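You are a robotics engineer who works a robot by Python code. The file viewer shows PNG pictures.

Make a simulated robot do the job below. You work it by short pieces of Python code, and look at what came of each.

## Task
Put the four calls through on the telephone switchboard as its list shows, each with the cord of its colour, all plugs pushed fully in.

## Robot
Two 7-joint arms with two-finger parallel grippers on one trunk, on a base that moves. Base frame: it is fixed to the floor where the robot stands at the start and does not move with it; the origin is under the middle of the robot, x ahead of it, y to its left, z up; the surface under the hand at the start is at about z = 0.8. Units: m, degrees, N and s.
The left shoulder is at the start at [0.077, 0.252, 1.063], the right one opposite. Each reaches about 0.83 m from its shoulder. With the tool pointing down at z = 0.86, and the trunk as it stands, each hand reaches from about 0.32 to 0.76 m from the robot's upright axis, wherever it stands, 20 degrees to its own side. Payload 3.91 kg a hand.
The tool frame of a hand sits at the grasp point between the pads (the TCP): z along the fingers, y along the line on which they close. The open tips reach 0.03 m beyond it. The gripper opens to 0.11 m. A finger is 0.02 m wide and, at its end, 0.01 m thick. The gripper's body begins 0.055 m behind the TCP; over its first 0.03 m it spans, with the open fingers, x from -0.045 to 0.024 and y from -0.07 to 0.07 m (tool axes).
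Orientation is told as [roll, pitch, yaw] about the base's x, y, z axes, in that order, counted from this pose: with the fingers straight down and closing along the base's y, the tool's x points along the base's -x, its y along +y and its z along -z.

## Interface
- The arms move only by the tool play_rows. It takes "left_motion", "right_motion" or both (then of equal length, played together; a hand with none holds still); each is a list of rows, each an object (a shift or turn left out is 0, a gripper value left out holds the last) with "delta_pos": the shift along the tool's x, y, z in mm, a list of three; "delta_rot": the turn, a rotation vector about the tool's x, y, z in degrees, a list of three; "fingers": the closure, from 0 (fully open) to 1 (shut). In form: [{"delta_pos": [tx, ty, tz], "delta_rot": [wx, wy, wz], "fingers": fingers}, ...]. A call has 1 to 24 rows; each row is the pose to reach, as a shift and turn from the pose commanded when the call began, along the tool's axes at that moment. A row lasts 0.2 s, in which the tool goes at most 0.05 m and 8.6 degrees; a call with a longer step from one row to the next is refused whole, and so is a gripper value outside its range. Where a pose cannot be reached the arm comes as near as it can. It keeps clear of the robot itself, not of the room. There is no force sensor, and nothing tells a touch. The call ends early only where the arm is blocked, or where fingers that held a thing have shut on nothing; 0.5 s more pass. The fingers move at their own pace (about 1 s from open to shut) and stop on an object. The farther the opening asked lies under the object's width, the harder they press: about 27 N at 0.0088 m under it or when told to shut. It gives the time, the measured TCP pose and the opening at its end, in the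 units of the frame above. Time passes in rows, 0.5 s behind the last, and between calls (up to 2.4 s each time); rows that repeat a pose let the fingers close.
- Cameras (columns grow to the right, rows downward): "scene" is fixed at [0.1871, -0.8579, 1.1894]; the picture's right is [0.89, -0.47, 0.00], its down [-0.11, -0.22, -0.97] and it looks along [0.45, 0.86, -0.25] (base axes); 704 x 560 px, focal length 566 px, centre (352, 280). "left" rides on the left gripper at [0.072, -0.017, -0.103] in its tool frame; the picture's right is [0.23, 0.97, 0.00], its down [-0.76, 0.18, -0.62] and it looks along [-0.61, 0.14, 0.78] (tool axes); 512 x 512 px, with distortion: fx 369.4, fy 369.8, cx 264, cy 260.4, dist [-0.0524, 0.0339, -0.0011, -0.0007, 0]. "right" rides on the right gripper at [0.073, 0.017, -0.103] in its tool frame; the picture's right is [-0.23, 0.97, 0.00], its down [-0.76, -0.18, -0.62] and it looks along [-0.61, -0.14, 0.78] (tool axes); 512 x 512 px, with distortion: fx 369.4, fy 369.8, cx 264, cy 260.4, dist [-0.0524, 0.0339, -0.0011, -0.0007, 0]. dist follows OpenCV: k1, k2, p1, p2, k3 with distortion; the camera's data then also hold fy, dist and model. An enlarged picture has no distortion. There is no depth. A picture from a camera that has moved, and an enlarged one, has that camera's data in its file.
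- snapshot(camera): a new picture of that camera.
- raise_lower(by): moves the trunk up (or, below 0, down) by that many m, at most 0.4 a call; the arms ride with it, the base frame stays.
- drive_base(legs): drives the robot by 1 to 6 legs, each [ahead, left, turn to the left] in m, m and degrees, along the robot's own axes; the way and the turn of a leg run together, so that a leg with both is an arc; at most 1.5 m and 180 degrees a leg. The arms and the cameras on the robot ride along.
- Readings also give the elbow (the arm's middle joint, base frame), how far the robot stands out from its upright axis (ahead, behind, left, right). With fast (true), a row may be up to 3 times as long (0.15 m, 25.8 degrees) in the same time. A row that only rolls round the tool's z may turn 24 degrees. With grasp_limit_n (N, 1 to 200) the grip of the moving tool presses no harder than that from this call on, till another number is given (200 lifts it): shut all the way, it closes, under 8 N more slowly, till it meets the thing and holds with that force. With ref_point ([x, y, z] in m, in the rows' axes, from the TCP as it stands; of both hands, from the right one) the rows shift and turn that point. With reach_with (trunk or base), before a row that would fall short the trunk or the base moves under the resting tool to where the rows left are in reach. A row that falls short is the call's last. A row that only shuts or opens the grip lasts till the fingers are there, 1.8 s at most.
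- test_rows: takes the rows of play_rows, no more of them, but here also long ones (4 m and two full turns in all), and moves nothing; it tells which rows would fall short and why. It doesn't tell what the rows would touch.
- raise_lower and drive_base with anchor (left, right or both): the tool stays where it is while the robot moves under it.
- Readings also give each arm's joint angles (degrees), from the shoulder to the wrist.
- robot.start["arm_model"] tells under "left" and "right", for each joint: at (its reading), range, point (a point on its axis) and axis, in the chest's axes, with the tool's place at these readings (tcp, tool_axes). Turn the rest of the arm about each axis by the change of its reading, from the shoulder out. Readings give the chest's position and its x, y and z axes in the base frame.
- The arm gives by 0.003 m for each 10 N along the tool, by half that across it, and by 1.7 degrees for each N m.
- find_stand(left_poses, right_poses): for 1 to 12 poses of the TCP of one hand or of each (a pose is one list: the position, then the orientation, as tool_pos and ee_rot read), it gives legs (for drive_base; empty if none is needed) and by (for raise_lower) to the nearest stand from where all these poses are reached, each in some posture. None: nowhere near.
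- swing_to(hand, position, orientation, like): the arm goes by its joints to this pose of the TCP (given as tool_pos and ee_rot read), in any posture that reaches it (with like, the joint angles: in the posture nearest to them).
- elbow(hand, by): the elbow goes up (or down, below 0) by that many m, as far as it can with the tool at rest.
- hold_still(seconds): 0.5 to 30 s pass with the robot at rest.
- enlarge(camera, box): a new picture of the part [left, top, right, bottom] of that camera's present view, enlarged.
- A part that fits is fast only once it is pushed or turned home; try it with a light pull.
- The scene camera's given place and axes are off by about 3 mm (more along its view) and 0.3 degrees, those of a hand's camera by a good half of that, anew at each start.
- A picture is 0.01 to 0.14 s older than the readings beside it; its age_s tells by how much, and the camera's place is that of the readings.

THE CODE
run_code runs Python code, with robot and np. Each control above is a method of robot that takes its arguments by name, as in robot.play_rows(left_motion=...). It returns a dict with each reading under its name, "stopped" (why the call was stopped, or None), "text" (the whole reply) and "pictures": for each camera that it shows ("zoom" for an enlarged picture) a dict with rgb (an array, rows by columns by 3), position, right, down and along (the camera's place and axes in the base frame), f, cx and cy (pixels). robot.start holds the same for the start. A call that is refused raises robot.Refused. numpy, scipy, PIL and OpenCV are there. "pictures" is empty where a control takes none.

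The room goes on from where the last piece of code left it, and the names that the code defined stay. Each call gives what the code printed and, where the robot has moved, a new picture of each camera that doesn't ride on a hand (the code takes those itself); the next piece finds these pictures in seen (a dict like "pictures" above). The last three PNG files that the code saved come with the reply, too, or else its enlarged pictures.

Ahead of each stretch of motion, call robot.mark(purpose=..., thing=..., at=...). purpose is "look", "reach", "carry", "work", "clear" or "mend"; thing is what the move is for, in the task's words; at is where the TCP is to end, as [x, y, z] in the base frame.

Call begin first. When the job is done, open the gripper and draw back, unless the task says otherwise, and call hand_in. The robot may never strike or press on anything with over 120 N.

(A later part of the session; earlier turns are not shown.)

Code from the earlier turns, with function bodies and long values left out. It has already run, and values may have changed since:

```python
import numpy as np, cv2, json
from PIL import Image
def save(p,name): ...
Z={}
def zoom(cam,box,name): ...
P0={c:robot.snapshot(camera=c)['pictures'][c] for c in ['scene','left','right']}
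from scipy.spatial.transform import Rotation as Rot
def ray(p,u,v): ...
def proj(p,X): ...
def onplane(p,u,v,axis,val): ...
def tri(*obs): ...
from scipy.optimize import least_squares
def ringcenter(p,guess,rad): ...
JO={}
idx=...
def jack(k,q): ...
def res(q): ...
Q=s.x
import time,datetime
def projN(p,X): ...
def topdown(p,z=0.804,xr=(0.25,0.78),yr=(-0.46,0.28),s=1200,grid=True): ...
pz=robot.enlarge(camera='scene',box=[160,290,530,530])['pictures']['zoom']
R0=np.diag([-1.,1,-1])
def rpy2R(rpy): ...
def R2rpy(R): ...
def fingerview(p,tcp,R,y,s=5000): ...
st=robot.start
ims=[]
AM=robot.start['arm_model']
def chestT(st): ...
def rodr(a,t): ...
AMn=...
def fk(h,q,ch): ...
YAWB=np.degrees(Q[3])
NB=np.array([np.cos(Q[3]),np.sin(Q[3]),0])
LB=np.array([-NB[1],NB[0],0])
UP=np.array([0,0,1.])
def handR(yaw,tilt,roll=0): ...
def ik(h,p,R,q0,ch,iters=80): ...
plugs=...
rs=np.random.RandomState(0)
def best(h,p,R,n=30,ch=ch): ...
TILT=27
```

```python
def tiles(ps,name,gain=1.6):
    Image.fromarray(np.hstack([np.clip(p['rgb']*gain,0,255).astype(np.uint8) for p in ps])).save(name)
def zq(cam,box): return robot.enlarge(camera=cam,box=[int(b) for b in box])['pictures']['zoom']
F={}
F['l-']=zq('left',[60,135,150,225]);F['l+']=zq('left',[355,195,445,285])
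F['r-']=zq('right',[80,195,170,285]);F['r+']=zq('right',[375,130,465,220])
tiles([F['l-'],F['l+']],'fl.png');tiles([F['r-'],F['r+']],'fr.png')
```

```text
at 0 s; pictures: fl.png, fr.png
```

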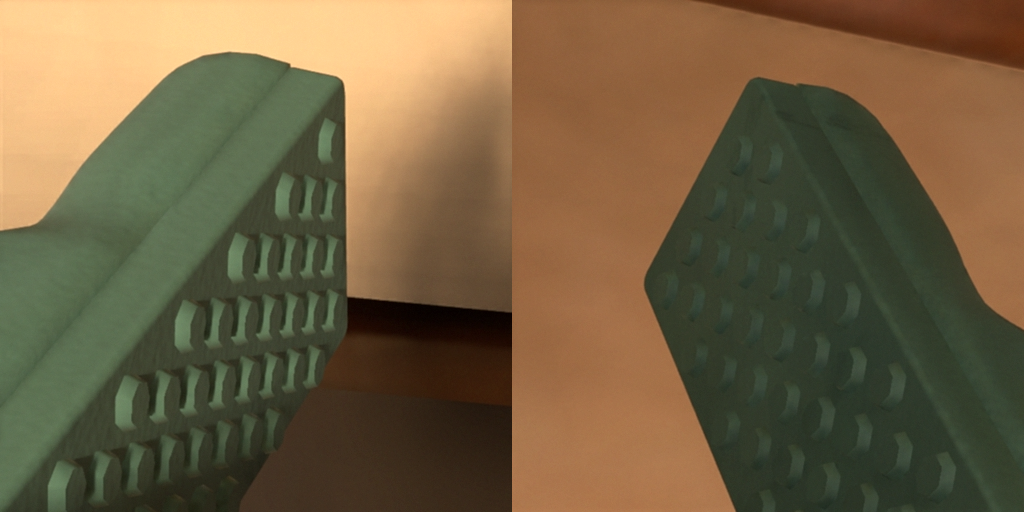

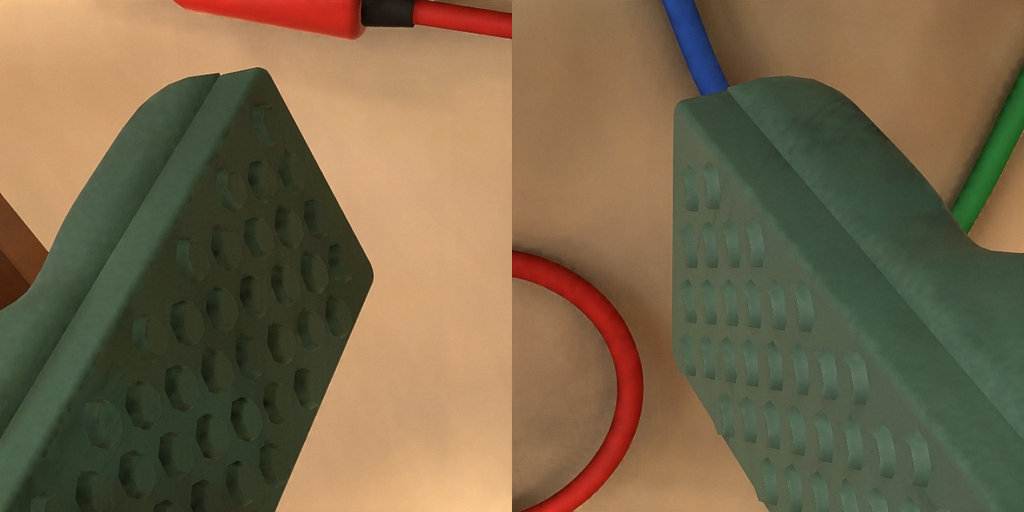

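```python
def camR(p):
    M=np.stack([p['right'],p['down'],p['along']],1);U,_,V=np.linalg.svd(M);return U@V
MOUNT={}
for h in ['left','right']:
    R=rpy2R(st[h+'_ee_rot']);t=np.array(st[h+'_tool_pos'])
    MOUNT[h]=(R.T@(P0[h]['position']-t),R.T@camR(P0[h]));print(h,MOUNT[h][0],MOUNT[h][1].T)
def toolpose(p,h):
    R=camR(p)@MOUNT[h][1].T;return p['position']-R@MOUNT[h][0],R
def slim(p): return {k:v for k,v in p.items() if k!='rgb'}
PAR=dict(scene=np.zeros(6),left=np.zeros(6),right=np.zeros(6),Q=Q.copy(),pad=np.array([0.009,0.027,0.0005]))
PRI=dict(scene=(np.zeros(6),np.r_[.003,.003,.005,[np.radians(.3)]*3]),left=(np.zeros(6),np.r_[.0017,.0017,.003,[np.radians(.17)]*3]),right=(np.zeros(6),np.r_[.0017,.0017,.003,[np.radians(.17)]*3]),
         Q=(Q.copy(),np.array([.05,.05,.05,.05,.01,.01])),pad=(np.array([0.009,0.028,0.0005]),np.array([.001,.003,.0005])))
def cor(p,cam,par=None):
    c=(par or PAR)[cam];R=camR(p);q=dict(p);q['position']=p['position']+R@c[:3];R=R@Rot.from_rotvec(c[3:]).as_matrix()
    q['right'],q['down'],q['along']=R.T;return q
OBS=[] # (cam,pic,u,v,fn(par)->X,sigma)
def addobs(cam,p,u,v,fn,sig,name=''):
    p=slim(p);o,d=ray(p,u,v);R=camR(p);OBS.append((cam,o,R,R.T@d,fn,sig,name))
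def padfn(p,h,sx,sy,w):
    t,R=toolpose(p,h);return lambda P: t+R@np.array([sx*P['pad'][0],sy*(w/2+P['pad'][2]),P['pad'][1]])
def jackfn(k): return lambda P: jack(k,P['Q'])
def freept(name,X0,sig=(.05,.05,.05)):
    PAR[name]=np.array(X0,float);PRI[name]=(np.array(X0,float),np.array(sig));return lambda P:P[name]
PAR['zp']=np.array([0.8085]);PRI['zp']=(np.array([0.808]),np.array([0.005]))
def deskpt(name,xy):
    PAR[name]=np.array(xy[:2],float);PRI[name]=(np.array(xy[:2],float),np.array([.05,.05]));return lambda P:np.r_[P[name],P['zp']]
for key,h,sy,c1,c2 in [('l-','left',-1,(343,77),(347,334)),('l+','left',1,(754-512,75),(643-512,283)),('r-','right',-1,(263,66),(374,275)),('r+','right',1,(676-512,101),(672-512,361))]:
    w=st[h+'_grip_width']
    addobs(h,F[key],*c1,padfn(F[key],h,1,sy,w),0.0002,key);addobs(h,F[key],*c2,padfn(F[key],h,-1,sy,w),0.0002,key)
for k,(p,u,v) in JO.items(): addobs('left' if k=='L1' else 'scene',p,u,v,jackfn(k),0.0007 if k=='L1' else 0.0002,k)
for nm,a,ua,b,ub in [('r1t','red_s',(196,459),'red_r',(57,108)),('r2t','red_s',(490,409),'red_r',(139,335)),('y1t','yel_s',(387,406),'yel_r',(58,228)),('y2t','yel_s',(607,320),'yel_r',(153,368)),('b2t','gb_s',(409,498),'blue_r',(84,196))]:
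    fn=deskpt(nm,tri((Z[a],*ua),(Z[b],*ub))[0]);addobs('scene',Z[a],*ua,fn,0.0004,nm);addobs('right',Z[b],*ub,fn,0.001,nm)
def solve(verbose=True):
    keys=list(PAR);sz=[len(PAR[k]) for k in keys];off=np.r_[0,np.cumsum(sz)]
    mu=np.concatenate([PRI[k][0] for k in keys]);sg=np.concatenate([PRI[k][1] for k in keys])
    def unpack(x): v=mu+sg*x;return {k:v[off[i]:off[i+1]] for i,k in enumerate(keys)}
    def f(x):
        P=unpack(x);out=[];dR={c:Rot.from_rotvec(P[c][3:]).as_matrix() for c in ['scene','left','right']}
        for cam,o,R,dc,fn,sig,_ in OBS:
            d=R@dR[cam]@dc;X=fn(P)-o-R@P[cam][:3];out.append((X-d*(X@d))/sig)
        return np.r_[np.concatenate(out),x]
    s=least_squares(f,(np.concatenate([PAR[k] for k in keys])-mu)/sg)
    PAR.update(unpack(s.x));sd=np.sqrt(np.diag(np.linalg.inv(s.jac.T@s.jac)))*sg
    if verbose:
        for i,k in enumerate(keys):
            if k in('scene','left','right'): print(k,np.round(PAR[k][:3]*1000,2),np.round(np.degrees(PAR[k][3:]),3),'sd',np.round(sd[off[i]:off[i]+3]*1000,1))
            elif k in('Q','pad','zp'): print(k,PAR[k],'sd',np.round(sd[off[i]:off[i+1]]*1000,2))
        print([(o[0][0],o[6],round(float(np.linalg.norm(s.fun[3*i:3*i+3])*o[5]*1000),1)) for i,o in enumerate(OBS)])
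solve()
```

```text
left [ 0.0717 -0.0169 -0.1037] [[ 0.2262  0.9741 -0.0005]
 [-0.7625  0.1767 -0.6224]
 [-0.6062  0.1411  0.7827]]
right [ 0.0739  0.0164 -0.1043] [[-0.2277  0.9737  0.0008]
 [-0.7615 -0.1776 -0.6234]
 [-0.6069 -0.1425  0.7819]]
scene [ 0.84 -0.28  0.76] [ 0.121 -0.243 -0.105] sd [2.  1.9 4.1]
left [ 1.26 -0.36  0.13] [-0.029  0.036 -0.089] sd [0.5 0.9 1.3]
right [1.13 1.09 2.29] [ 0.022  0.087 -0.116] sd [0.5 0.9 1.2]
Q [0.6693 0.1808 0.9007 0.1234 0.0995 0.1046] sd [1.78 0.78 2.02 2.89 0.41 0.49]
pad [0.0097 0.0284 0.0006] sd [0.11 1.44 0.44]
zp [0.8098] sd [2.42]
[('l', 'l-', 0.1), ('l', 'l-', 0.0), ('l', 'l+', 0.1), ('l', 'l+', 0.0), ('r', 'r-', 0.0), ('r', 'r-', 0.1), ('r', 'r+', 0.1), ('r', 'r+', 0.2), ('s', 'R12', 0.1), ('s', 'R14', 0.0), ('s', 'R21', 0.0), ('s', 'R24', 0.0), ('s', 'R31', 0.0), ('s', 'KIT', 0.0), ('s', 'BAR', 0.1), ('s', 'LIN', 0.0), ('s', 'POR', 0.0), ('l', 'L1', 0.3), ('s', 'r1t', 0.1), ('r', 'r1t', 0.4), ('s', 'r2t', 0.1), ('r', 'r2t', 0.5), ('s', 'y1t', 0.0), ('r', 'y1t', 0.2), ('s', 'y2t', 0.1), ('r', 'y2t', 0.3), ('s', 'b2t', 0.2), ('r', 'b2t', 0.6)]
at 0 s; pictures: none, as the robot has not moved
```

```python
from scipy.interpolate import PchipInterpolator, CubicSpline
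ST=dict(robot.start)
CMD={h:(np.array(ST[h+'_tool_pos']),rpy2R(ST[h+'_ee_rot'])) for h in ['left','right']}
GZ=0.024
# state: grasp point xyz, yaw, tilt, roll, opening
S={h:np.r_[CMD[h][0]+CMD[h][1][:,2]*GZ,0,0,0,0.11] for h in CMD}
def pose(s):
    R=handR(*s[3:6]);return np.array(s[:3])-R[:,2]*GZ,R
def plan(h,wps,vp=0.04,vr=8.0,ease=True,s0=None,N=None):
    W=np.array([S[h] if s0 is None else s0]+[list(w) for w in wps],float)
    def cost(a,b):
        pa,Ra=pose(a);pb,Rb=pose(b)
        return max(np.linalg.norm(pa-pb)/vp,np.degrees(Rot.from_matrix(Ra.T@Rb).magnitude())/vr,1e-6)
    seg=[max(sum(cost(W[i]+(W[i+1]-W[i])*j/8,W[i]+(W[i+1]-W[i])*(j+1)/8) for j in range(8)),1e-3) for i in range(len(W)-1)]
    t=np.r_[0,np.cumsum(seg)];f=PchipInterpolator(t,W)
    tt=np.linspace(0,t[-1],300);D=f(tt);c=np.r_[0,np.cumsum([cost(D[i],D[i+1]) for i in range(299)])]
    n=N or max(1,int(np.ceil(c[-1]+(0.9 if ease and c[-1]>1 else 0))))
    w=np.ones(n)
    if ease and n>2: w[0]=w[-1]=0.55
    return f(np.interp(np.cumsum(w)/w.sum()*c[-1],c,tt))
def rows(h,states,base=None):
    p0,R0_=base or CMD[h];out=[]
    for s in states:
        p,R=pose(s)
        out.append(dict(delta_pos=[float(v) for v in R0_.T@(p-p0)*1000],delta_rot=[float(v) for v in Rot.from_matrix(R0_.T@R).as_rotvec(degrees=True)],fingers=float(np.clip(1-s[6]/0.11,0,1))))
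    return out
def test(h,states):
    if len(states)>24: states=states[np.round(np.linspace(0,len(states)-1,24)).astype(int)]
    r=robot.test_rows(**{h+'_motion':rows(h,states)});print(len(states),r['text']);return r
def meas(h): return np.array(ST[h+'_tool_pos']),rpy2R(ST[h+'_ee_rot'])
def report(h):
    p,R=meas(h);pc,Rc=CMD[h]
    print(h,'g',p+R[:,2]*GZ,'err mm',np.round((p-pc)*1000,1),'deg',np.round(Rot.from_matrix(R@Rc.T).as_rotvec(degrees=True),2),'w',ST[h+'_grip_width'],'q',ST[h+'_joint angles'],'elb',ST[h+'_elbow'],'t',ST['time'])
def play(plans,**kw):
    n=max(len(v) for v in plans.values())
    plans={h:np.vstack([v]+[v[-1:]]*(n-len(v))) for h,v in plans.items()}
    k=int(np.ceil(n/24));cuts=np.round(np.linspace(0,n,k+1)).astype(int)
    for a,b in zip(cuts[:-1],cuts[1:]):
        r=robot.play_rows(**{h+'_motion':rows(h,v[a:b]) for h,v in plans.items()},**kw)
        ST.update(r)
        for h,v in plans.items(): S[h]=np.array(v[b-1]);CMD[h]=pose(S[h])
        if r['stopped']: print('STOPPED',r['text']);break
    for h in plans: report(h)
    return r
def snap(c,name=None):
    p=robot.snapshot(camera=c)['pictures'][c]
    if name: save(p,name+'.png')
    return p
zp=PAR['zp'][0]
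g=[onplane(cor(Z['gb_s'],'scene'),*uv,2,zp) for uv in [(190,140),(285,126),(391,111)]];print(g)
gc=(g[1]+g[2])/2
pl=plan('left',[[0.50,0.145,0.95,70,5,0,0.06],[gc[0]+0.01,gc[1],zp+0.045,175,27,0,0.04]])
print(pl);test('left',pl)
```

```text
[array([0.3826, 0.0911, 0.8098]), array([0.4121, 0.089 , 0.8098]), array([0.4457, 0.086 , 0.8098])]
[[  0.5614   0.1892   0.9846   4.2283   0.0957   0.       0.1061]
 [  0.5532   0.1837   0.9815  11.9134   0.3601   0.       0.0992]
 [  0.5452   0.1783   0.9781  19.5941   0.7314   0.       0.0924]
 [  0.5375   0.1729   0.9745  27.2696   1.1979   0.       0.0859]
 [  0.53     0.1677   0.9706  34.9397   1.7477   0.       0.0798]
 [  0.5227   0.1625   0.9665  42.6042   2.3692   0.       0.0742]
 [  0.5159   0.1575   0.9621  50.2637   3.0504   0.       0.0692]
 [  0.5094   0.1525   0.9576  57.9188   3.7796   0.       0.065 ]
 [  0.5033   0.1477   0.9528  65.5704   4.545    0.       0.0615]
 [  0.4977   0.143    0.9479  73.2183   5.3453   0.       0.059 ]
 [  0.4922   0.1384   0.9427  80.8532   6.2618   0.       0.0567]
 [  0.4868   0.1339   0.9371  88.4712   7.3086   0.       0.0545]
 [  0.4816   0.1294   0.9314  96.0711   8.4801   0.       0.0523]
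 [  0.4765   0.125    0.9253 103.6517   9.7705   0.       0.0503]
 [  0.4716   0.1207   0.919  111.2122  11.174    0.       0.0485]
 [  0.4669   0.1165   0.9124 118.752   12.685    0.       0.0467]
 [  0.4624   0.1123   0.9055 126.2707  14.2978   0.       0.0452]
 [  0.4581   0.1083   0.8984 133.768   16.007    0.       0.0438]
 [  0.454    0.1043   0.8911 141.2441  17.807    0.       0.0426]
 [  0.4502   0.1004   0.8835 148.699   19.6926   0.       0.0416]
 [  0.4466   0.0967   0.8757 156.1332  21.6585   0.       0.0408]
 [  0.4434   0.093    0.8677 163.5471  23.6995   0.       0.0403]
 [  0.4404   0.0894   0.8594 170.9413  25.8107   0.       0.04  ]
 [  0.4389   0.0875   0.8548 175.      27.       0.       0.04  ]]
24 every row is in reach
at 0 s; pictures: scene
```

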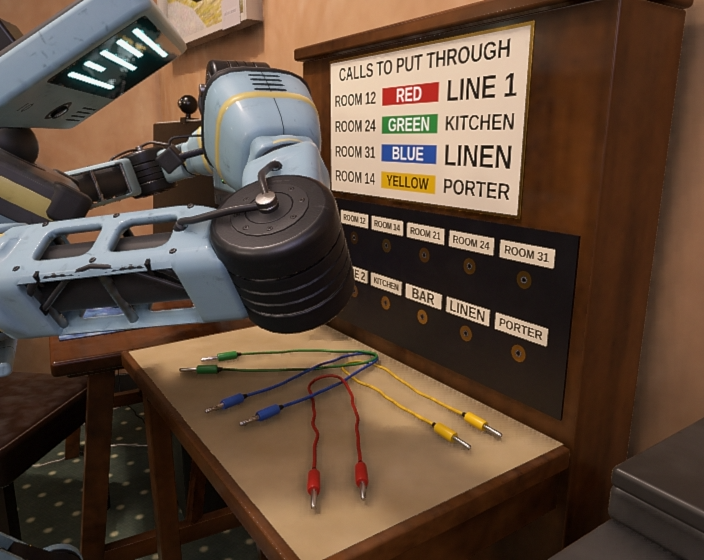

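```python
def mark(purpose,thing,s): robot.mark(purpose=purpose,thing=thing,at=[float(v) for v in pose(s)[0]])
mark('reach','green cord plug',[gc[0],gc[1],zp,175,27,0,0.04])
play({'left':pl})
p1=snap('left','l1')
zoom('scene',[150,260,330,400],'s1')
```

```text
left g [0.4397 0.0893 0.8565] err mm [0.8 1.7 1.7] deg [ 0.27  0.08 -0.24] w 0.0411 q [129.7, 21.8, -102.3, 91.0, -59.4, 93.5, 61.4] elb [0.393, 0.3471, 1.0937] t 5.2
at 5 s; pictures: scene, l1.png, s1.png
```

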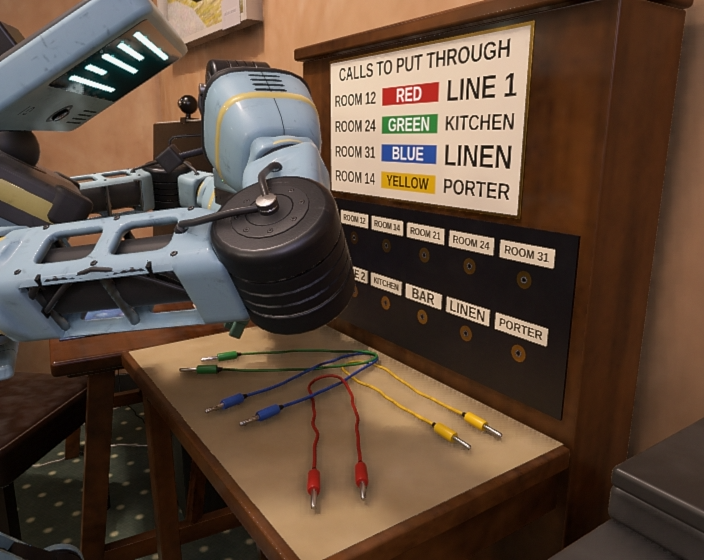

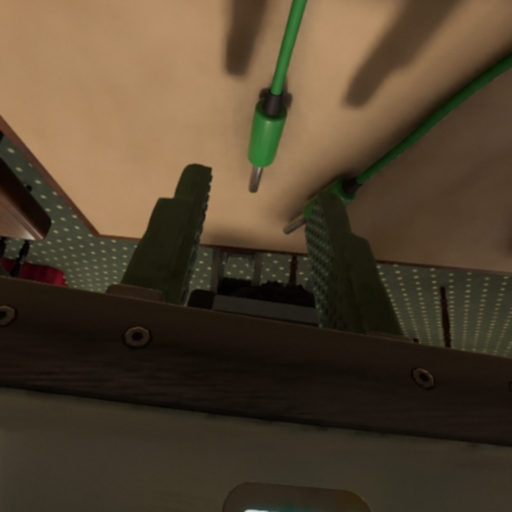

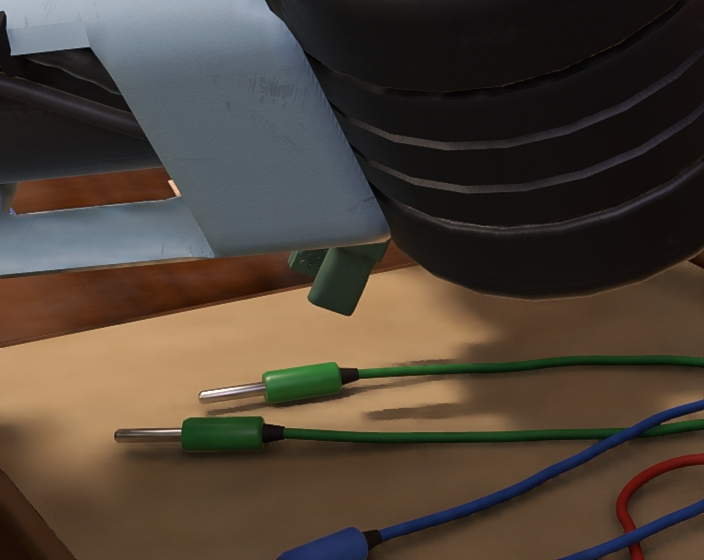

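```python
print(toolpose(p1,'left')[0],R2rpy(toolpose(p1,'left')[1]),ST['left_tool_pos'],ST['left_ee_rot'],CMD['left'][0],R2rpy(CMD['left'][1]))
print(ST['text'])
a=zq('left',[205,80,335,210]);b=zq('left',[265,150,375,260]);tiles([a,b],'a.png',1.4)
c=zq('scene',[172,300,290,394]);tiles([c],'b.png',1.4)
```

```text
[0.4511 0.0881 0.8764] [ -0.2326 -27.1552 174.9536] [0.4506, 0.0882, 0.8779] [-0.3, -27.1, 174.9] [0.4498 0.0865 0.8762] [  0. -27. 175.]
time: 5.2
left_tool_pos: [0.4506, 0.0882, 0.8779]
left_ee_rot: [-0.3, -27.1, 174.9]
left_grip_width: 0.0411
left_joint angles: [129.7, 21.8, -102.3, 91.0, -59.4, 93.5, 61.4]
left_elbow: [0.393, 0.3471, 1.0937]
right_tool_pos: [0.3922, -0.1828, 1.0516]
right_ee_rot: [-0.1, 0.0, 0.0]
right_grip_width: 0.1098
right_joint angles: [127.9, 41.3, -60.7, 120.7, -68.1, 115.5, -94.5]
right_elbow: [0.3398, -0.4514, 1.099]
left joints allow a turn about the tool's z of: [240.0, -140.0]
trunk travel left (down, up): [-0.326, 0.189]
robot x, y, heading: [0.0015, 0.0006, 0.3]
stands out: [0.597, 0.312, 0.418, 0.527]
chest position: [0.0605, 0.0004, 1.0707]
chest axes: [[0.8443, 0.0, -0.5359], [0.0, 1.0, -0.0001], [0.5359, 0.0001, 0.8443]]
at 5 s; pictures: a.png, b.png
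```

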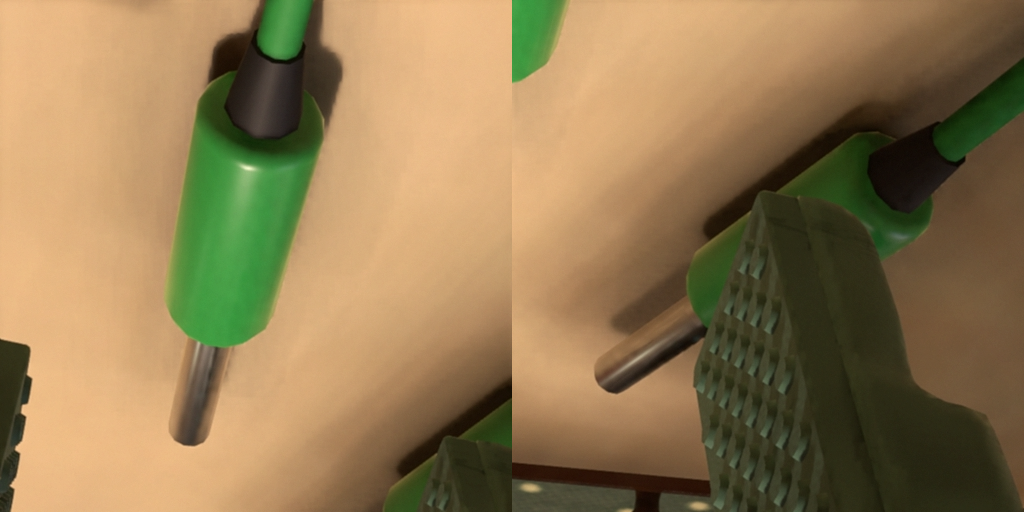

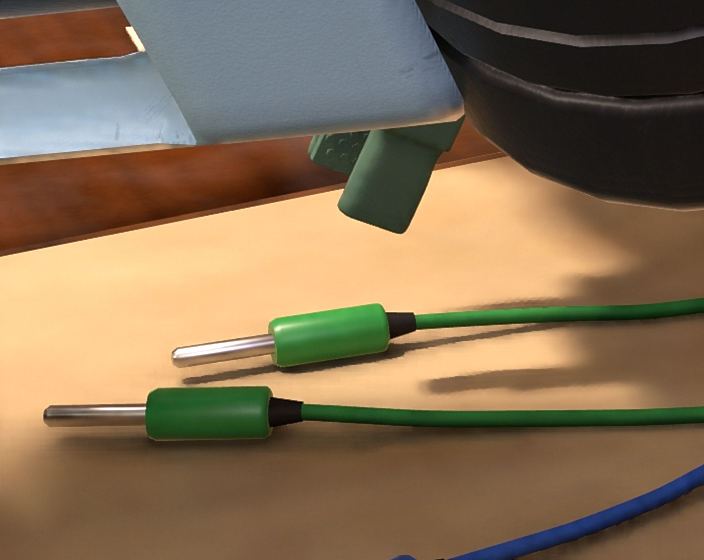

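```python
print(tri((cor(a,'left'),281,42),(cor(c,'scene'),416,321)),tri((cor(b,'left'),949-512,143),(cor(c,'scene'),303,410)))
fn=deskpt('g1e',[0.455,0.085]);addobs('left',a,281,42,fn,0.0007,'g1e');addobs('scene',c,416,321,fn,0.0004,'g1e')
fn=deskpt('g2e',[0.405,0.03]);addobs('left',b,949-512,143,fn,0.0007,'g2e');addobs('scene',c,303,410,fn,0.0004,'g2e')
w=ST['left_grip_width']
addobs('left',b,759-512,190,padfn(b,'left',1,1,w),0.0003,'l+2');addobs('left',b,693-512,385,padfn(b,'left',-1,1,w),0.0003,'l+2')
solve()
for sx in (1,-1):
    for sy in (1,-1): print(sx,sy,proj(cor(c,'scene'),padfn(b,'left',sx,sy,w)(PAR)))
PL=dict(rb=0.008,lb=0.036,rp=0.00318,lp=0.029,lr=0.009)
def plugcircles(cen,ax):
    ax=ax/np.linalg.norm(ax);e1=np.cross(ax,UP);e1/=np.linalg.norm(e1);e2=np.cross(ax,e1);t=np.linspace(0,2*np.pi,40)[:,None]
    h=PL['lb']/2
    return [cen+ax*s+r*(np.cos(t)*e1+np.sin(t)*e2) for s,r in [(h+PL['lp'],0.0018),(h+PL['lp']-0.0018,PL['rp']),(h,PL['rb']),(-h,PL['rb']),(-h,0.0046),(-h-PL['lr'],0.0028)]]
def over(p,cam,curves,gain=1.4,col=(255,0,255)):
    im=np.ascontiguousarray(np.clip(p['rgb']*gain,0,255).astype(np.uint8));q=cor(p,cam)
    for cv in curves: cv2.polylines(im,[np.round(projN(q,cv)*16).astype(np.int32)],False,col,1,cv2.LINE_AA,4)
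    return im
def hs(ims,name):
    H=max(i.shape[0] for i in ims);Image.fromarray(np.hstack([np.pad(i,((0,H-i.shape[0]),(0,0),(0,0))) for i in ims])).save(name)
zp=PAR['zp'][0]
e=onplane(cor(a,'left'),281,42,2,zp);t=onplane(cor(a,'left'),188,434,2,zp);ax=(t-e)/np.linalg.norm(t-e)
print(e,t,np.linalg.norm(t-e),np.degrees(np.arctan2(ax[1],ax[0])))
cen=e+ax*(PL['lr']+PL['lb']/2);print(cen)
hs([over(a,'left',plugcircles(cen,ax)),over(c,'scene',plugcircles(cen,ax))],'a.png')
```

```text
(array([0.4557, 0.0897, 0.8084]), [np.float64(0.16), np.float64(0.16)]) (array([0.4072, 0.0375, 0.8083]), [np.float64(0.47), np.float64(0.47)])
scene [ 1.92  0.62 -3.3 ] [ 0.133 -0.25  -0.105] sd [1.8 1.6 2.7]
left [ 1.29 -0.41 -0.12] [-0.034  0.034 -0.113] sd [0.5 0.9 1.1]
right [0.9  1.25 2.01] [ 0.053  0.162 -0.096] sd [0.4 0.9 1.1]
Q [0.6701 0.1808 0.8999 0.1232 0.0999 0.105 ] sd [0.91 0.78 1.26 2.86 0.26 0.35]
pad [0.0098 0.0283 0.0007] sd [0.09 1.36 0.28]
zp [0.8075] sd [1.22]
[('l', 'l-', 0.1), ('l', 'l-', 0.2), ('l', 'l+', 0.0), ('l', 'l+', 0.2), ('r', 'r-', 0.1), ('r', 'r-', 0.2), ('r', 'r+', 0.1), ('r', 'r+', 0.1), ('s', 'R12', 0.1), ('s', 'R14', 0.0), ('s', 'R21', 0.0), ('s', 'R24', 0.0), ('s', 'R31', 0.0), ('s', 'KIT', 0.0), ('s', 'BAR', 0.1), ('s', 'LIN', 0.0), ('s', 'POR', 0.0), ('l', 'L1', 0.5), ('s', 'r1t', 0.1), ('r', 'r1t', 0.6), ('s', 'r2t', 0.1), ('r', 'r2t', 0.7), ('s', 'y1t', 0.0), ('r', 'y1t', 0.3), ('s', 'y2t', 0.1), ('r', 'y2t', 0.3), ('s', 'b2t', 0.2), ('r', 'b2t', 0.5), ('l', 'g1e', 0.2), ('s', 'g1e', 0.2), ('l', 'g2e', 0.3), ('s', 'g2e', 0.1), ('l', 'l+2', 0.1), ('l', 'l+2', 1.0)]
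1 1 [396.9011 226.7922]
1 -1 [369.2608 182.4125]
-1 1 [336.092  205.7375]
-1 -1 [310.4708 161.7644]
[0.4553 0.0896 0.8075] [0.3827 0.0932 0.8075] 0.07263062815371402 177.16074966098248
[0.4283 0.091  0.8075]
at 5 s; pictures: a.png
```

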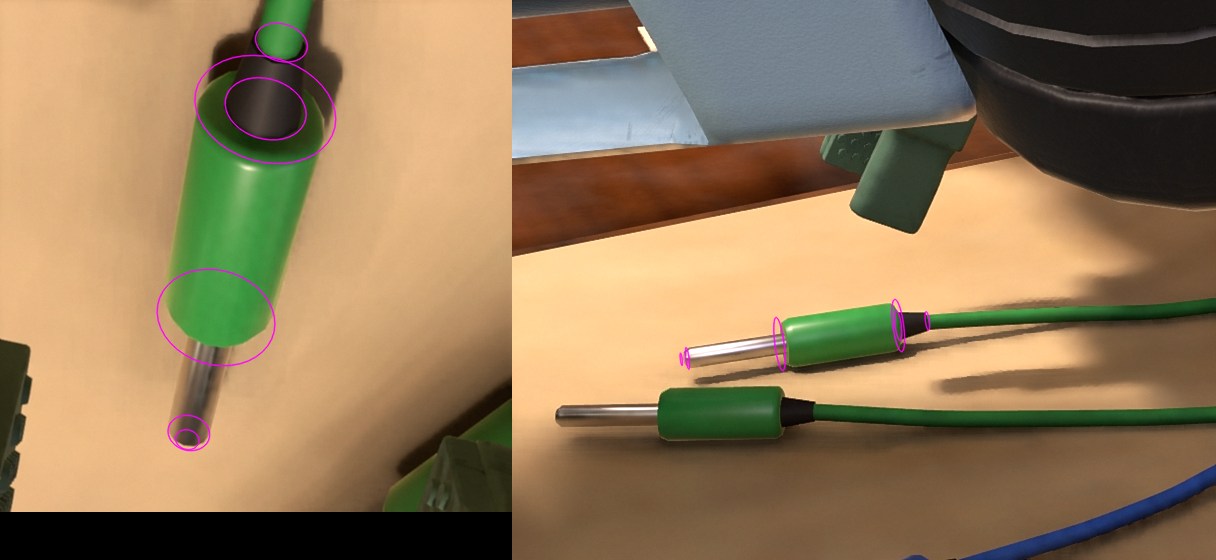

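```python
PL=dict(rb=0.0075,lb=0.0345,rp=0.003,lp=0.029,lr=0.009)
GZ=0.0262;TILT=25;DG=0.003
def stateof(p,R,like):
    s=least_squares(lambda x:Rot.from_matrix(handR(*x).T@R).as_rotvec(),like[3:6]).x
    return np.r_[p+R[:,2]*GZ,s,like[6]]
def anchor(h,pic=None,gp=1.0,gr=0.6):
    pic=pic or snap(h);p,R=toolpose(pic,h);pc,Rc=CMD[h]
    dr=Rot.from_matrix(R@Rc.T).as_rotvec();print('anchor',np.round((p-pc)*1000,1),np.round(np.degrees(dr),2))
    CMD[h]=(pc+gp*(p-pc),Rot.from_rotvec(gr*dr).as_matrix()@Rc);S[h]=stateof(*CMD[h],S[h])
anchor('left',p1)
gp=cen-ax*DG;yaw=177.1
pl=plan('left',[np.r_[gp,yaw,TILT,0,0.04]],vp=0.025)
print(pl)
play({'left':pl})
p1=snap('left','l1');print(toolpose(p1,'left')[0]-CMD['left'][0])
c=zq('scene',[172,300,290,394]);tiles([c],'b.png',1.4)
```

```text
anchor [1.3 1.6 0.3] [ 0.22  0.14 -0.15]
[[  0.4372   0.0896   0.8412 175.4827  26.5448  -0.0917   0.04  ]
 [  0.4334   0.0904   0.8194 176.5262  25.5481  -0.0325   0.04  ]
 [  0.4313   0.0908   0.8075 177.1     25.      -0.       0.04  ]]
left g [0.4298 0.09   0.808 ] err mm [-1.5 -0.8  0.5] deg [-0.08  0.2  -0.26] w 0.0411 q [126.1, 23.4, -104.4, 94.9, -64.5, 87.2, 64.3] elb [0.3972, 0.3595, 1.0727] t 6.2
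[-0.0018 -0.0006 -0.0001]
at 6 s; pictures: scene, l1.png, b.png
```

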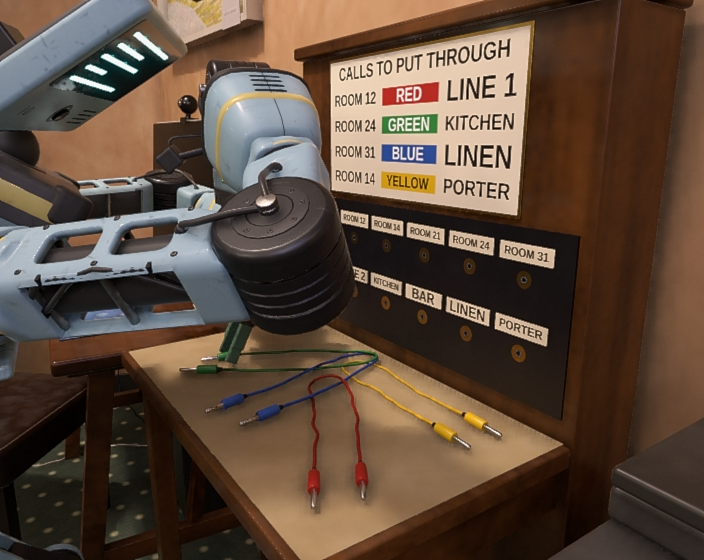

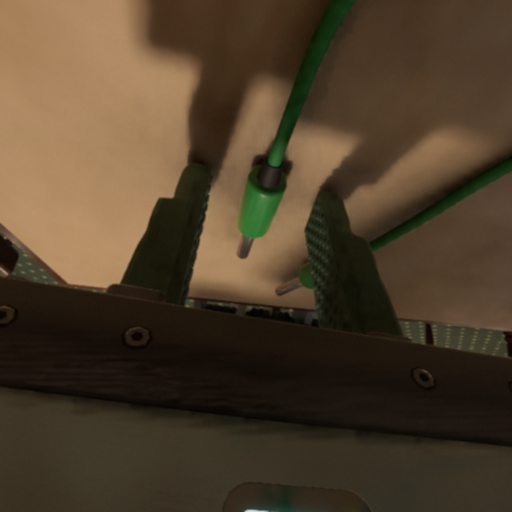

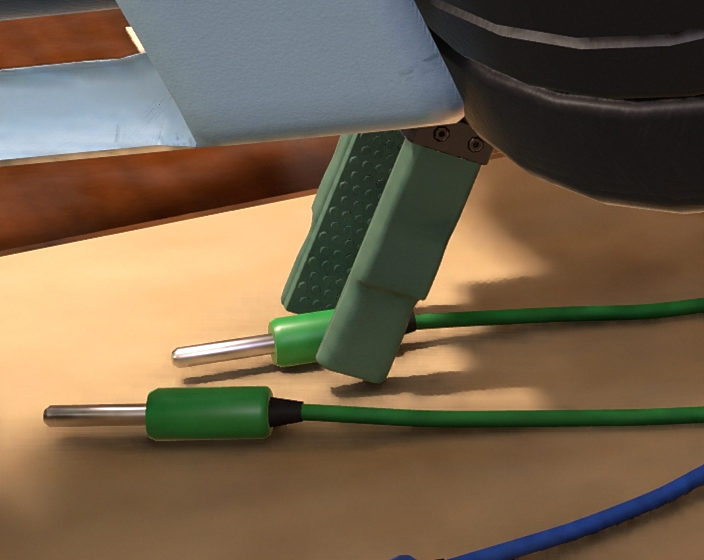

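```python
a2=zq('left',[185,135,335,285])
t_,R_=toolpose(a2,'left')
def padcurves(p,h,w):
    t,R=toolpose(p,h);W,L,o=PAR['pad']
    return [np.array([[W,s*(w/2+o),-0.02],[W,s*(w/2+o),L],[-W,s*(w/2+o),L],[-W,s*(w/2+o),-0.02]])@R.T+t for s in (1,-1)]
cv=plugcircles(cen,ax)+padcurves(a2,'left',0.0411)
hs([over(a2,'left',cv),over(c,'scene',cv)],'a.png')
print(R_.T@(cen-t_),R_.T@ax)
```

```text
[-0.0011 -0.0006  0.0266] [-0.9053  0.0045  0.4247]
at 6 s; pictures: a.png
```

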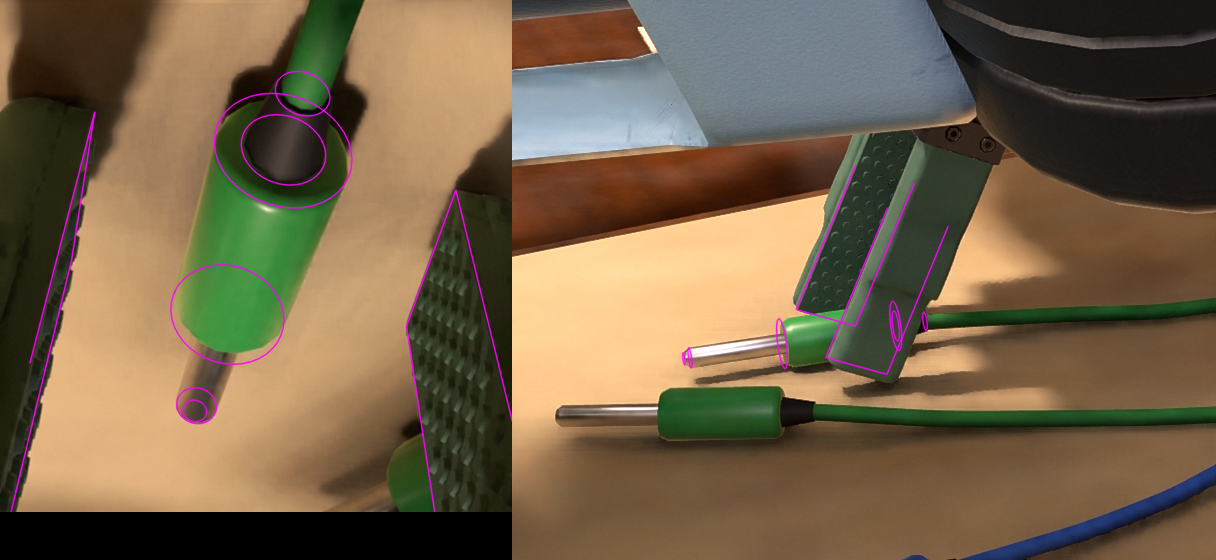

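```python
s=S['left'].copy();s[:3]+=-ax*0.001+[0,0.0004,-0.001];s[6]=0
play({'left':np.array([s,s])})
a2=zq('left',[185,135,335,285]);c=zq('scene',[172,300,290,394])
cv=plugcircles(cen,ax)+padcurves(a2,'left',ST['left_grip_width'])
hs([over(a2,'left',cv),over(c,'scene',cv)],'a.png')
t_,R_=toolpose(a2,'left');HC,HA=R_.T@(cen-t_),R_.T@ax;print(HC,HA,t_-CMD['left'][0])
def board():
    global Q,YAWB,NB,LB
    Q=PAR['Q'];YAWB=np.degrees(Q[3]); NB=np.array([np.cos(Q[3]),np.sin(Q[3]),0]); LB=np.array([-NB[1],NB[0],0])
board()
pre=jack('KIT',Q)-NB*0.058
pl=plan('left',[[0.44,0.088,0.86,165,22,0,0],[0.50,0.05,0.925,90,18,-3,0],np.r_[pre-NB*0.045+[0,0.005,0.008],22,24,-9,0],np.r_[pre,YAWB,TILT,-10,0]],vr=8.3)
print(pl);test('left',pl);
```

```text
left g [0.4311 0.091  0.8077] err mm [-1.3 -0.2  1.3] deg [ 0.09 -0.1   0.06] w 0.0139 q [126.1, 23.5, -104.4, 94.6, -64.6, 87.2, 64.3] elb [0.3937, 0.3578, 1.0715] t 6.8
[-0.0027 -0.0001  0.0264] [-0.9053 -0.0007  0.4247] [-0.0014 -0.0004  0.0001]
[[  0.4348   0.0902   0.8276 173.0874  23.8249  -0.       0.    ]
 [  0.4398   0.0881   0.8594 165.3103  22.0345  -0.       0.    ]
 [  0.4454   0.0854   0.8728 157.2529  21.2291  -0.0509   0.    ]
 [  0.451    0.0823   0.8846 149.1895  20.5129  -0.2018   0.    ]
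 [  0.4568   0.079    0.8948 141.1227  19.8844  -0.4376   0.    ]
 [  0.4627   0.0753   0.9036 133.054   19.3443  -0.7437   0.    ]
 [  0.4689   0.0712   0.9108 124.9838  18.8932  -1.106    0.    ]
 [  0.4755   0.0669   0.9166 116.9121  18.5323  -1.5112   0.    ]
 [  0.4823   0.0622   0.9209 108.8382  18.2628  -1.9457   0.    ]
 [  0.4896   0.0572   0.9236 100.7613  18.0864  -2.3967   0.    ]
 [  0.4973   0.0519   0.9249  92.68    18.0054  -2.8509   0.    ]
 [  0.5055   0.0454   0.9248  84.5929  18.0788  -3.3322   0.    ]
 [  0.5139   0.0362   0.924   76.5025  18.4578  -3.9371   0.    ]
 [  0.5227   0.025    0.9227  68.4126  19.0866  -4.642    0.    ]
 [  0.5322   0.0129   0.9208  60.3209  19.8945  -5.4145   0.    ]
 [  0.5425   0.0009   0.9185  52.2221  20.8114  -6.2226   0.    ]
 [  0.5539  -0.01     0.9159  44.1105  21.7674  -7.0345   0.    ]
 [  0.5667  -0.0186   0.9131  35.9832  22.6921  -7.8177   0.    ]
 [  0.5811  -0.024    0.9101  27.8417  23.5141  -8.5393   0.    ]
 [  0.5977  -0.0252   0.907   19.6936  24.1671  -9.1671   0.    ]
 [  0.6222  -0.025    0.9026  11.5423  24.7148  -9.7148   0.    ]
 [  0.6371  -0.0247   0.8999   7.0575  25.     -10.       0.    ]]
22 every row is in reach
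at 7 s; pictures: scene, a.png
```

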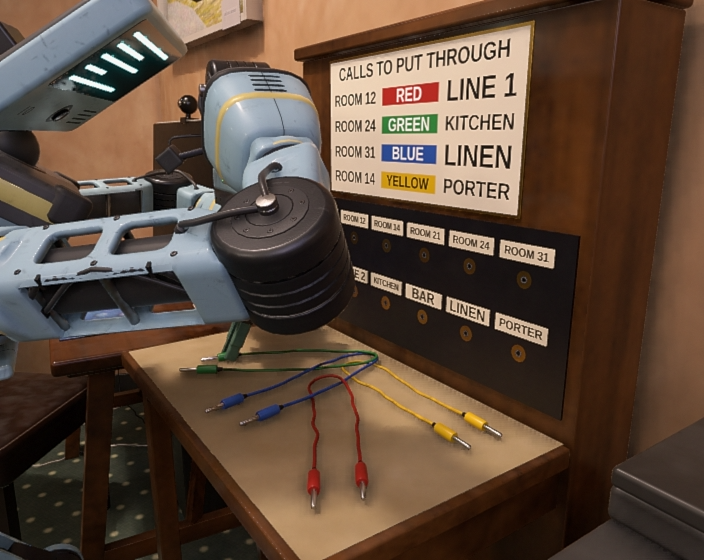

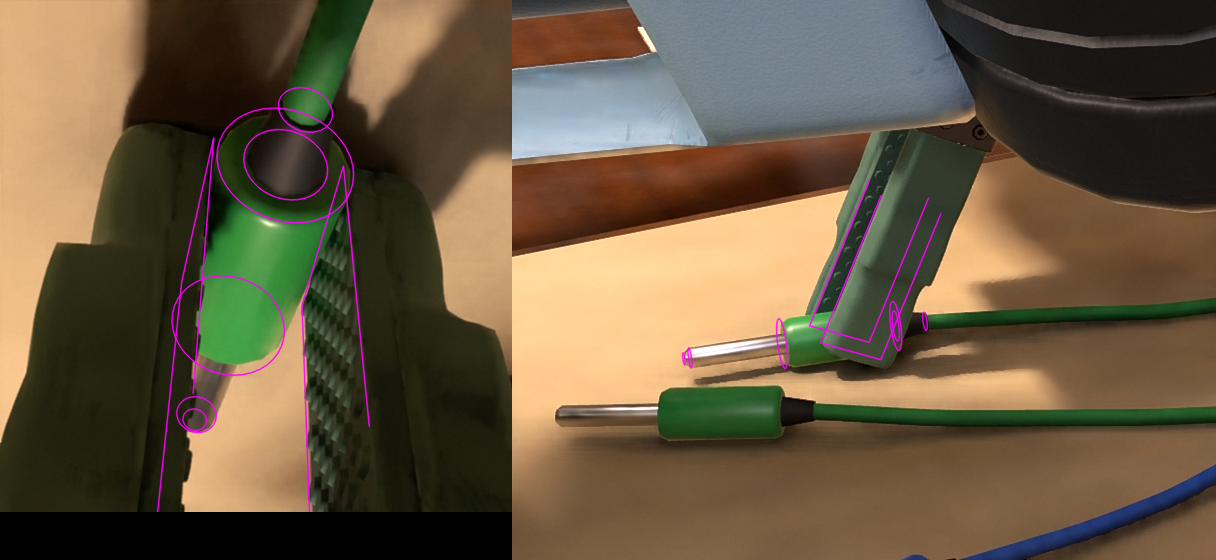

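```python
mark('carry','green cord plug to KITCHEN',np.r_[jack('KIT',Q)-NB*0.02,YAWB,TILT,-10,0])
play({'left':pl})
def ringcurves(k):
    t=np.linspace(0,2*np.pi,50)[:,None];J=jack(k,PAR['Q'])
    return [J+r*(np.cos(t)*LB+np.sin(t)*UP) for r in (0.0125,0.004)]
def zat(cam,X,half):
    p=cor(snap(cam),cam);u=proj(p,X);hy=half*(560/704 if cam=='scene' else 1)
    W,H=(704,560) if cam=='scene' else (512,512)
    u=np.array([np.clip(u[0],half,W-half),np.clip(u[1],hy,H-hy)])
    return zq(cam,[u[0]-half,u[1]-hy,u[0]+half,u[1]+hy])
def look(h,k,half=60,gain=1.5):
    global ph,ps
    J=jack(k,PAR['Q']);snap(h,'h')
    t,R=toolpose(snap(h),h);cen=t+R@HC;ax=R@HA;tip=cen+ax*(PL['lb']/2+PL['lp'])
    ph=zat(h,cen+ax*0.03,half);ps=zat('scene',J-NB*0.02,59)
    d=tip-J;print('tip-jack along,left,up mm',np.round(np.array([d@NB,d@LB,d[2]])*1000,2),'axis yaw,pitch err',np.round(np.degrees([ax@LB,ax[2]]),2),'meas-cmd',np.round((t-CMD[h][0])*1000,1))
    cv=plugcircles(cen,ax)+ringcurves(k)
    hs([over(ph,h,cv,gain),over(ps,'scene',cv,gain)],'a.png');hs([over(ph,h,[],gain),over(ps,'scene',[],gain)],'b.png')
look('left','KIT')
```

```text
left g [ 0.6337 -0.0233  0.9012] err mm [-3.6  1.4  1.2] deg [-0.07 -0.53 -0.07] w 0.0136 q [132.6, 9.4, -99.3, 80.6, -102.5, 70.2, -95.6] elb [0.4033, 0.2792, 1.1179] t 11.7
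tip-jack along,left,up mm [-11.95   1.84   2.63] axis yaw,pitch err [-0.15  0.3 ] meas-cmd [-3.1  1.5  1.4]
at 12 s; pictures: scene, h.png, a.png, b.png
```

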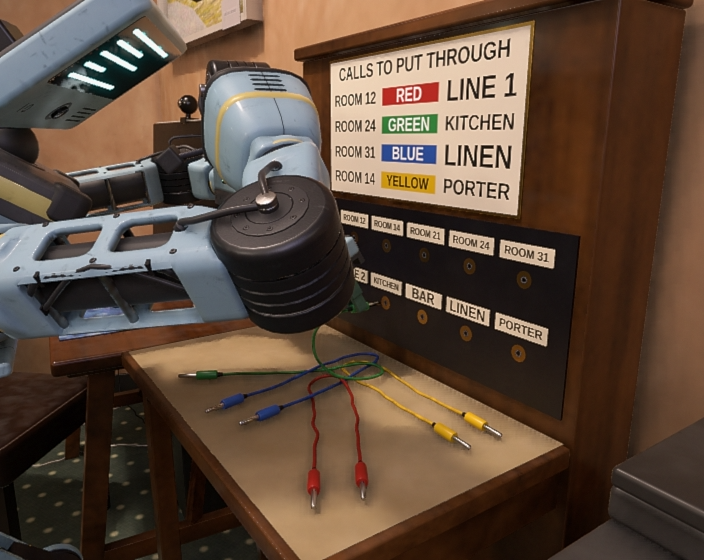

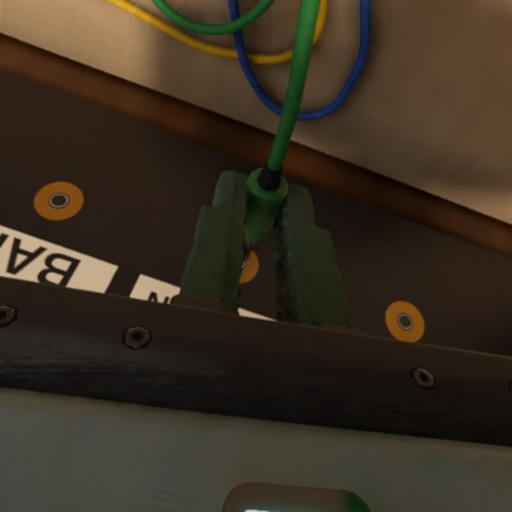

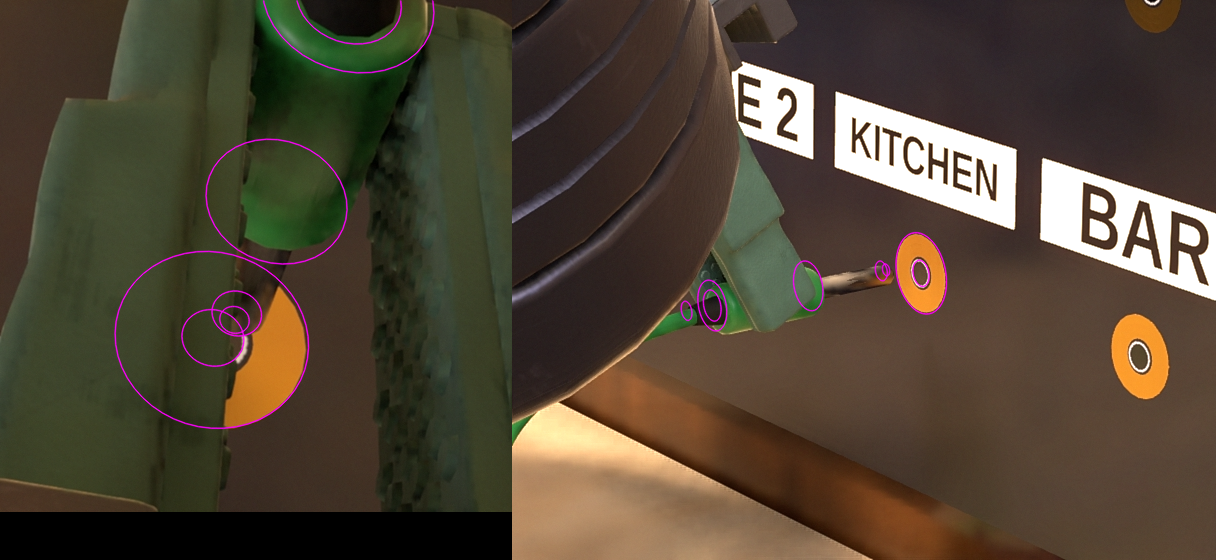

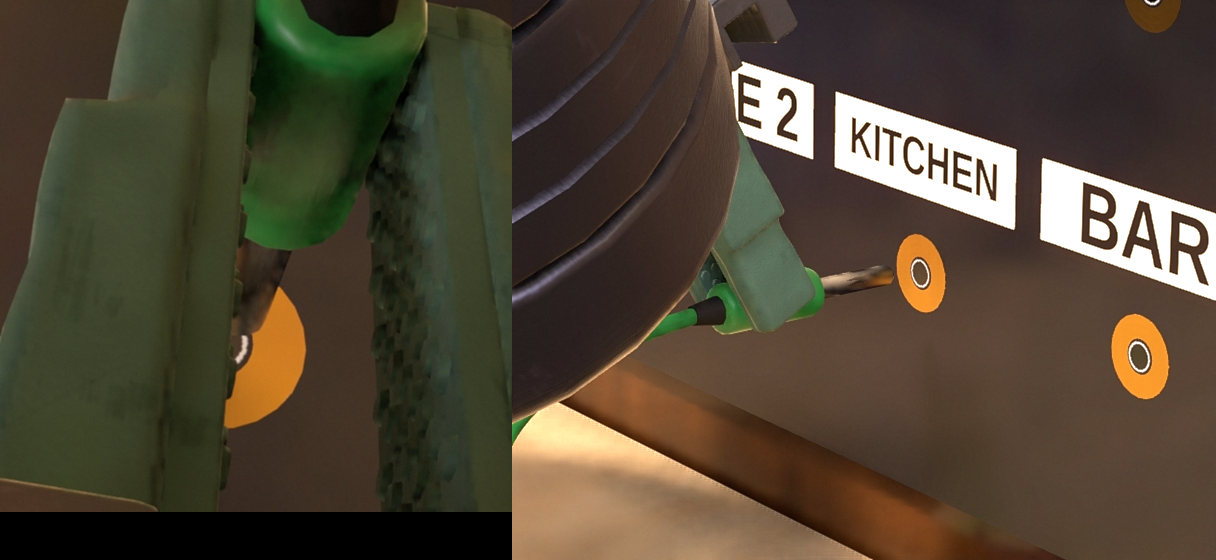

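```python
def findring(cam,k,half=None):
    J=jack(k,PAR['Q']);p=cor(snap(cam),cam)
    if (J-p['position'])@p['along']<0.05: return None
    rc=projN(p,ringcurves(k)[0])
    if rc.min()<3 or rc.max()>509: return None
    z=zat(cam,J,max(43,np.ptp(rc,axis=0).max()*0.85));q=cor(z,cam);rc=projN(q,ringcurves(k)[0]).astype(np.float32);e0=cv2.fitEllipse(rc)
    im=z['rgb'].astype(float);s=cv2.GaussianBlur(im[...,0]-1.6*im[...,2],(0,0),1.5)
    m=np.zeros(s.shape,np.uint8);cv2.ellipse(m,(e0[0],(e0[1][0]*1.5,e0[1][1]*1.5),e0[2]),1,-1);m=m>0
    th=(np.percentile(s[m],85)+np.percentile(s[m],20))/2
    cs,_=cv2.findContours(((s>th)&m).astype(np.uint8),cv2.RETR_EXTERNAL,cv2.CHAIN_APPROX_NONE)
    if not cs: return None
    c=max(cs,key=cv2.contourArea)
    if len(c)<30: return None
    e=cv2.fitEllipse(c);fill=cv2.contourArea(c)/(np.pi/4*e[1][0]*e[1][1]);ra=np.array(e[1])/np.array(e0[1])
    if abs(fill-1)>0.015 or np.abs(ra-0.98).max()>0.06: return None
    uv=np.array(e[0])+proj(q,J)-np.array(e0[0])
    print(' ring',k,np.round(uv-proj(q,J),1),np.round(ra,3))
    return z,uv
def local(h,k,sobs=(),hobs=(),free=False):
    rings={kk:findring(h,kk) for kk in idx};rings={a:b for a,b in rings.items() if b}
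    p0=snap(h);t0,R0_=toolpose(p0,h)
    def model(x):
        dR=Rot.from_rotvec(x[3:6]*np.radians(0.25)).as_matrix();t=t0+x[:3]*0.0012;R=dR@R0_
        sc=6 if free else 1
        hc=HC+x[6:9]*np.array([0.0004*sc,0.0002,0.0004*sc]);ha=Rot.from_rotvec(np.radians([0,0.6*x[9]*sc,0.3*x[10]])).apply(HA)
        return t,R,dR,t+R@hc,R@ha
    def f(x):
        t,R,dR,cen,ax=model(x);out=list(x)
        def rr(o,d,X,s): X=X-o;out.extend((X-d*(X@d))/s)
        for kk,(z,uv) in rings.items():
            o,d=ray(cor(z,h),*uv);rr(t+dR@(o-t0),dR@d,jack(kk,PAR['Q']),0.0003)
        for z,uv,s in sobs: rr(*ray(cor(z,'scene'),*uv),cen+ax*s,0.0004)
        for z,uv,s in hobs:
            o,d=ray(cor(z,h),*uv);rr(t+dR@(o-t0),dR@d,cen+ax*s,0.0002)
        return np.array(out)
    s=least_squares(f,np.zeros(11));t,R,dR,cen,ax=model(s.x)
    d=cen+ax*STIP-jack(k,PAR['Q'])
    print('x',np.round(s.x,1),'res',np.round(np.linalg.norm(s.fun[11:].reshape(-1,3),axis=1),1))
    print('FIT tip-jack along,left,up mm',np.round(np.array([d@NB,d@LB,d[2]])*1000,2),'axis yaw,pitch err',np.round(np.degrees([ax@LB,ax[2]]),2))
    return d,ax,rings
STIP=PL['lb']/2+PL['lp'];STAIL=-PL['lb']/2-PL['lr']
d,axx,rings=local('left','KIT')
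d,axx,rings=local('left','KIT',[(ps,(889-512,274),STIP),(ps,(691-512,316),STAIL)],[(ph,(234,320),STIP)])
```

```text
ring BAR [-11.3  -0.5] [0.969 0.969]
 ring L2 [7.9 6.1] [0.96  0.959]
x [ 1.1  0.1 -0.8  0.   0.1  0.   0.   0.   0.   0.   0. ] res [0.4 0.4]
FIT tip-jack along,left,up mm [-10.59   1.84   1.64] axis yaw,pitch err [-0.14  0.28]
 ring BAR [-11.3  -0.5] [0.969 0.969]
 ring L2 [7.9 6.1] [0.96  0.959]
x [ 1.2 -0.  -1.1  0.2 -0.4  0.3  0.2 -0.   0.5 -0.4 -0.1] res [0.5 0.5 1.  0.6 0.5]
FIT tip-jack along,left,up mm [-10.51   1.75   1.37] axis yaw,pitch err [-0.01  0.63]
at 12 s; pictures: 091_zoom.png, 094_zoom.png, 100_zoom.png
```

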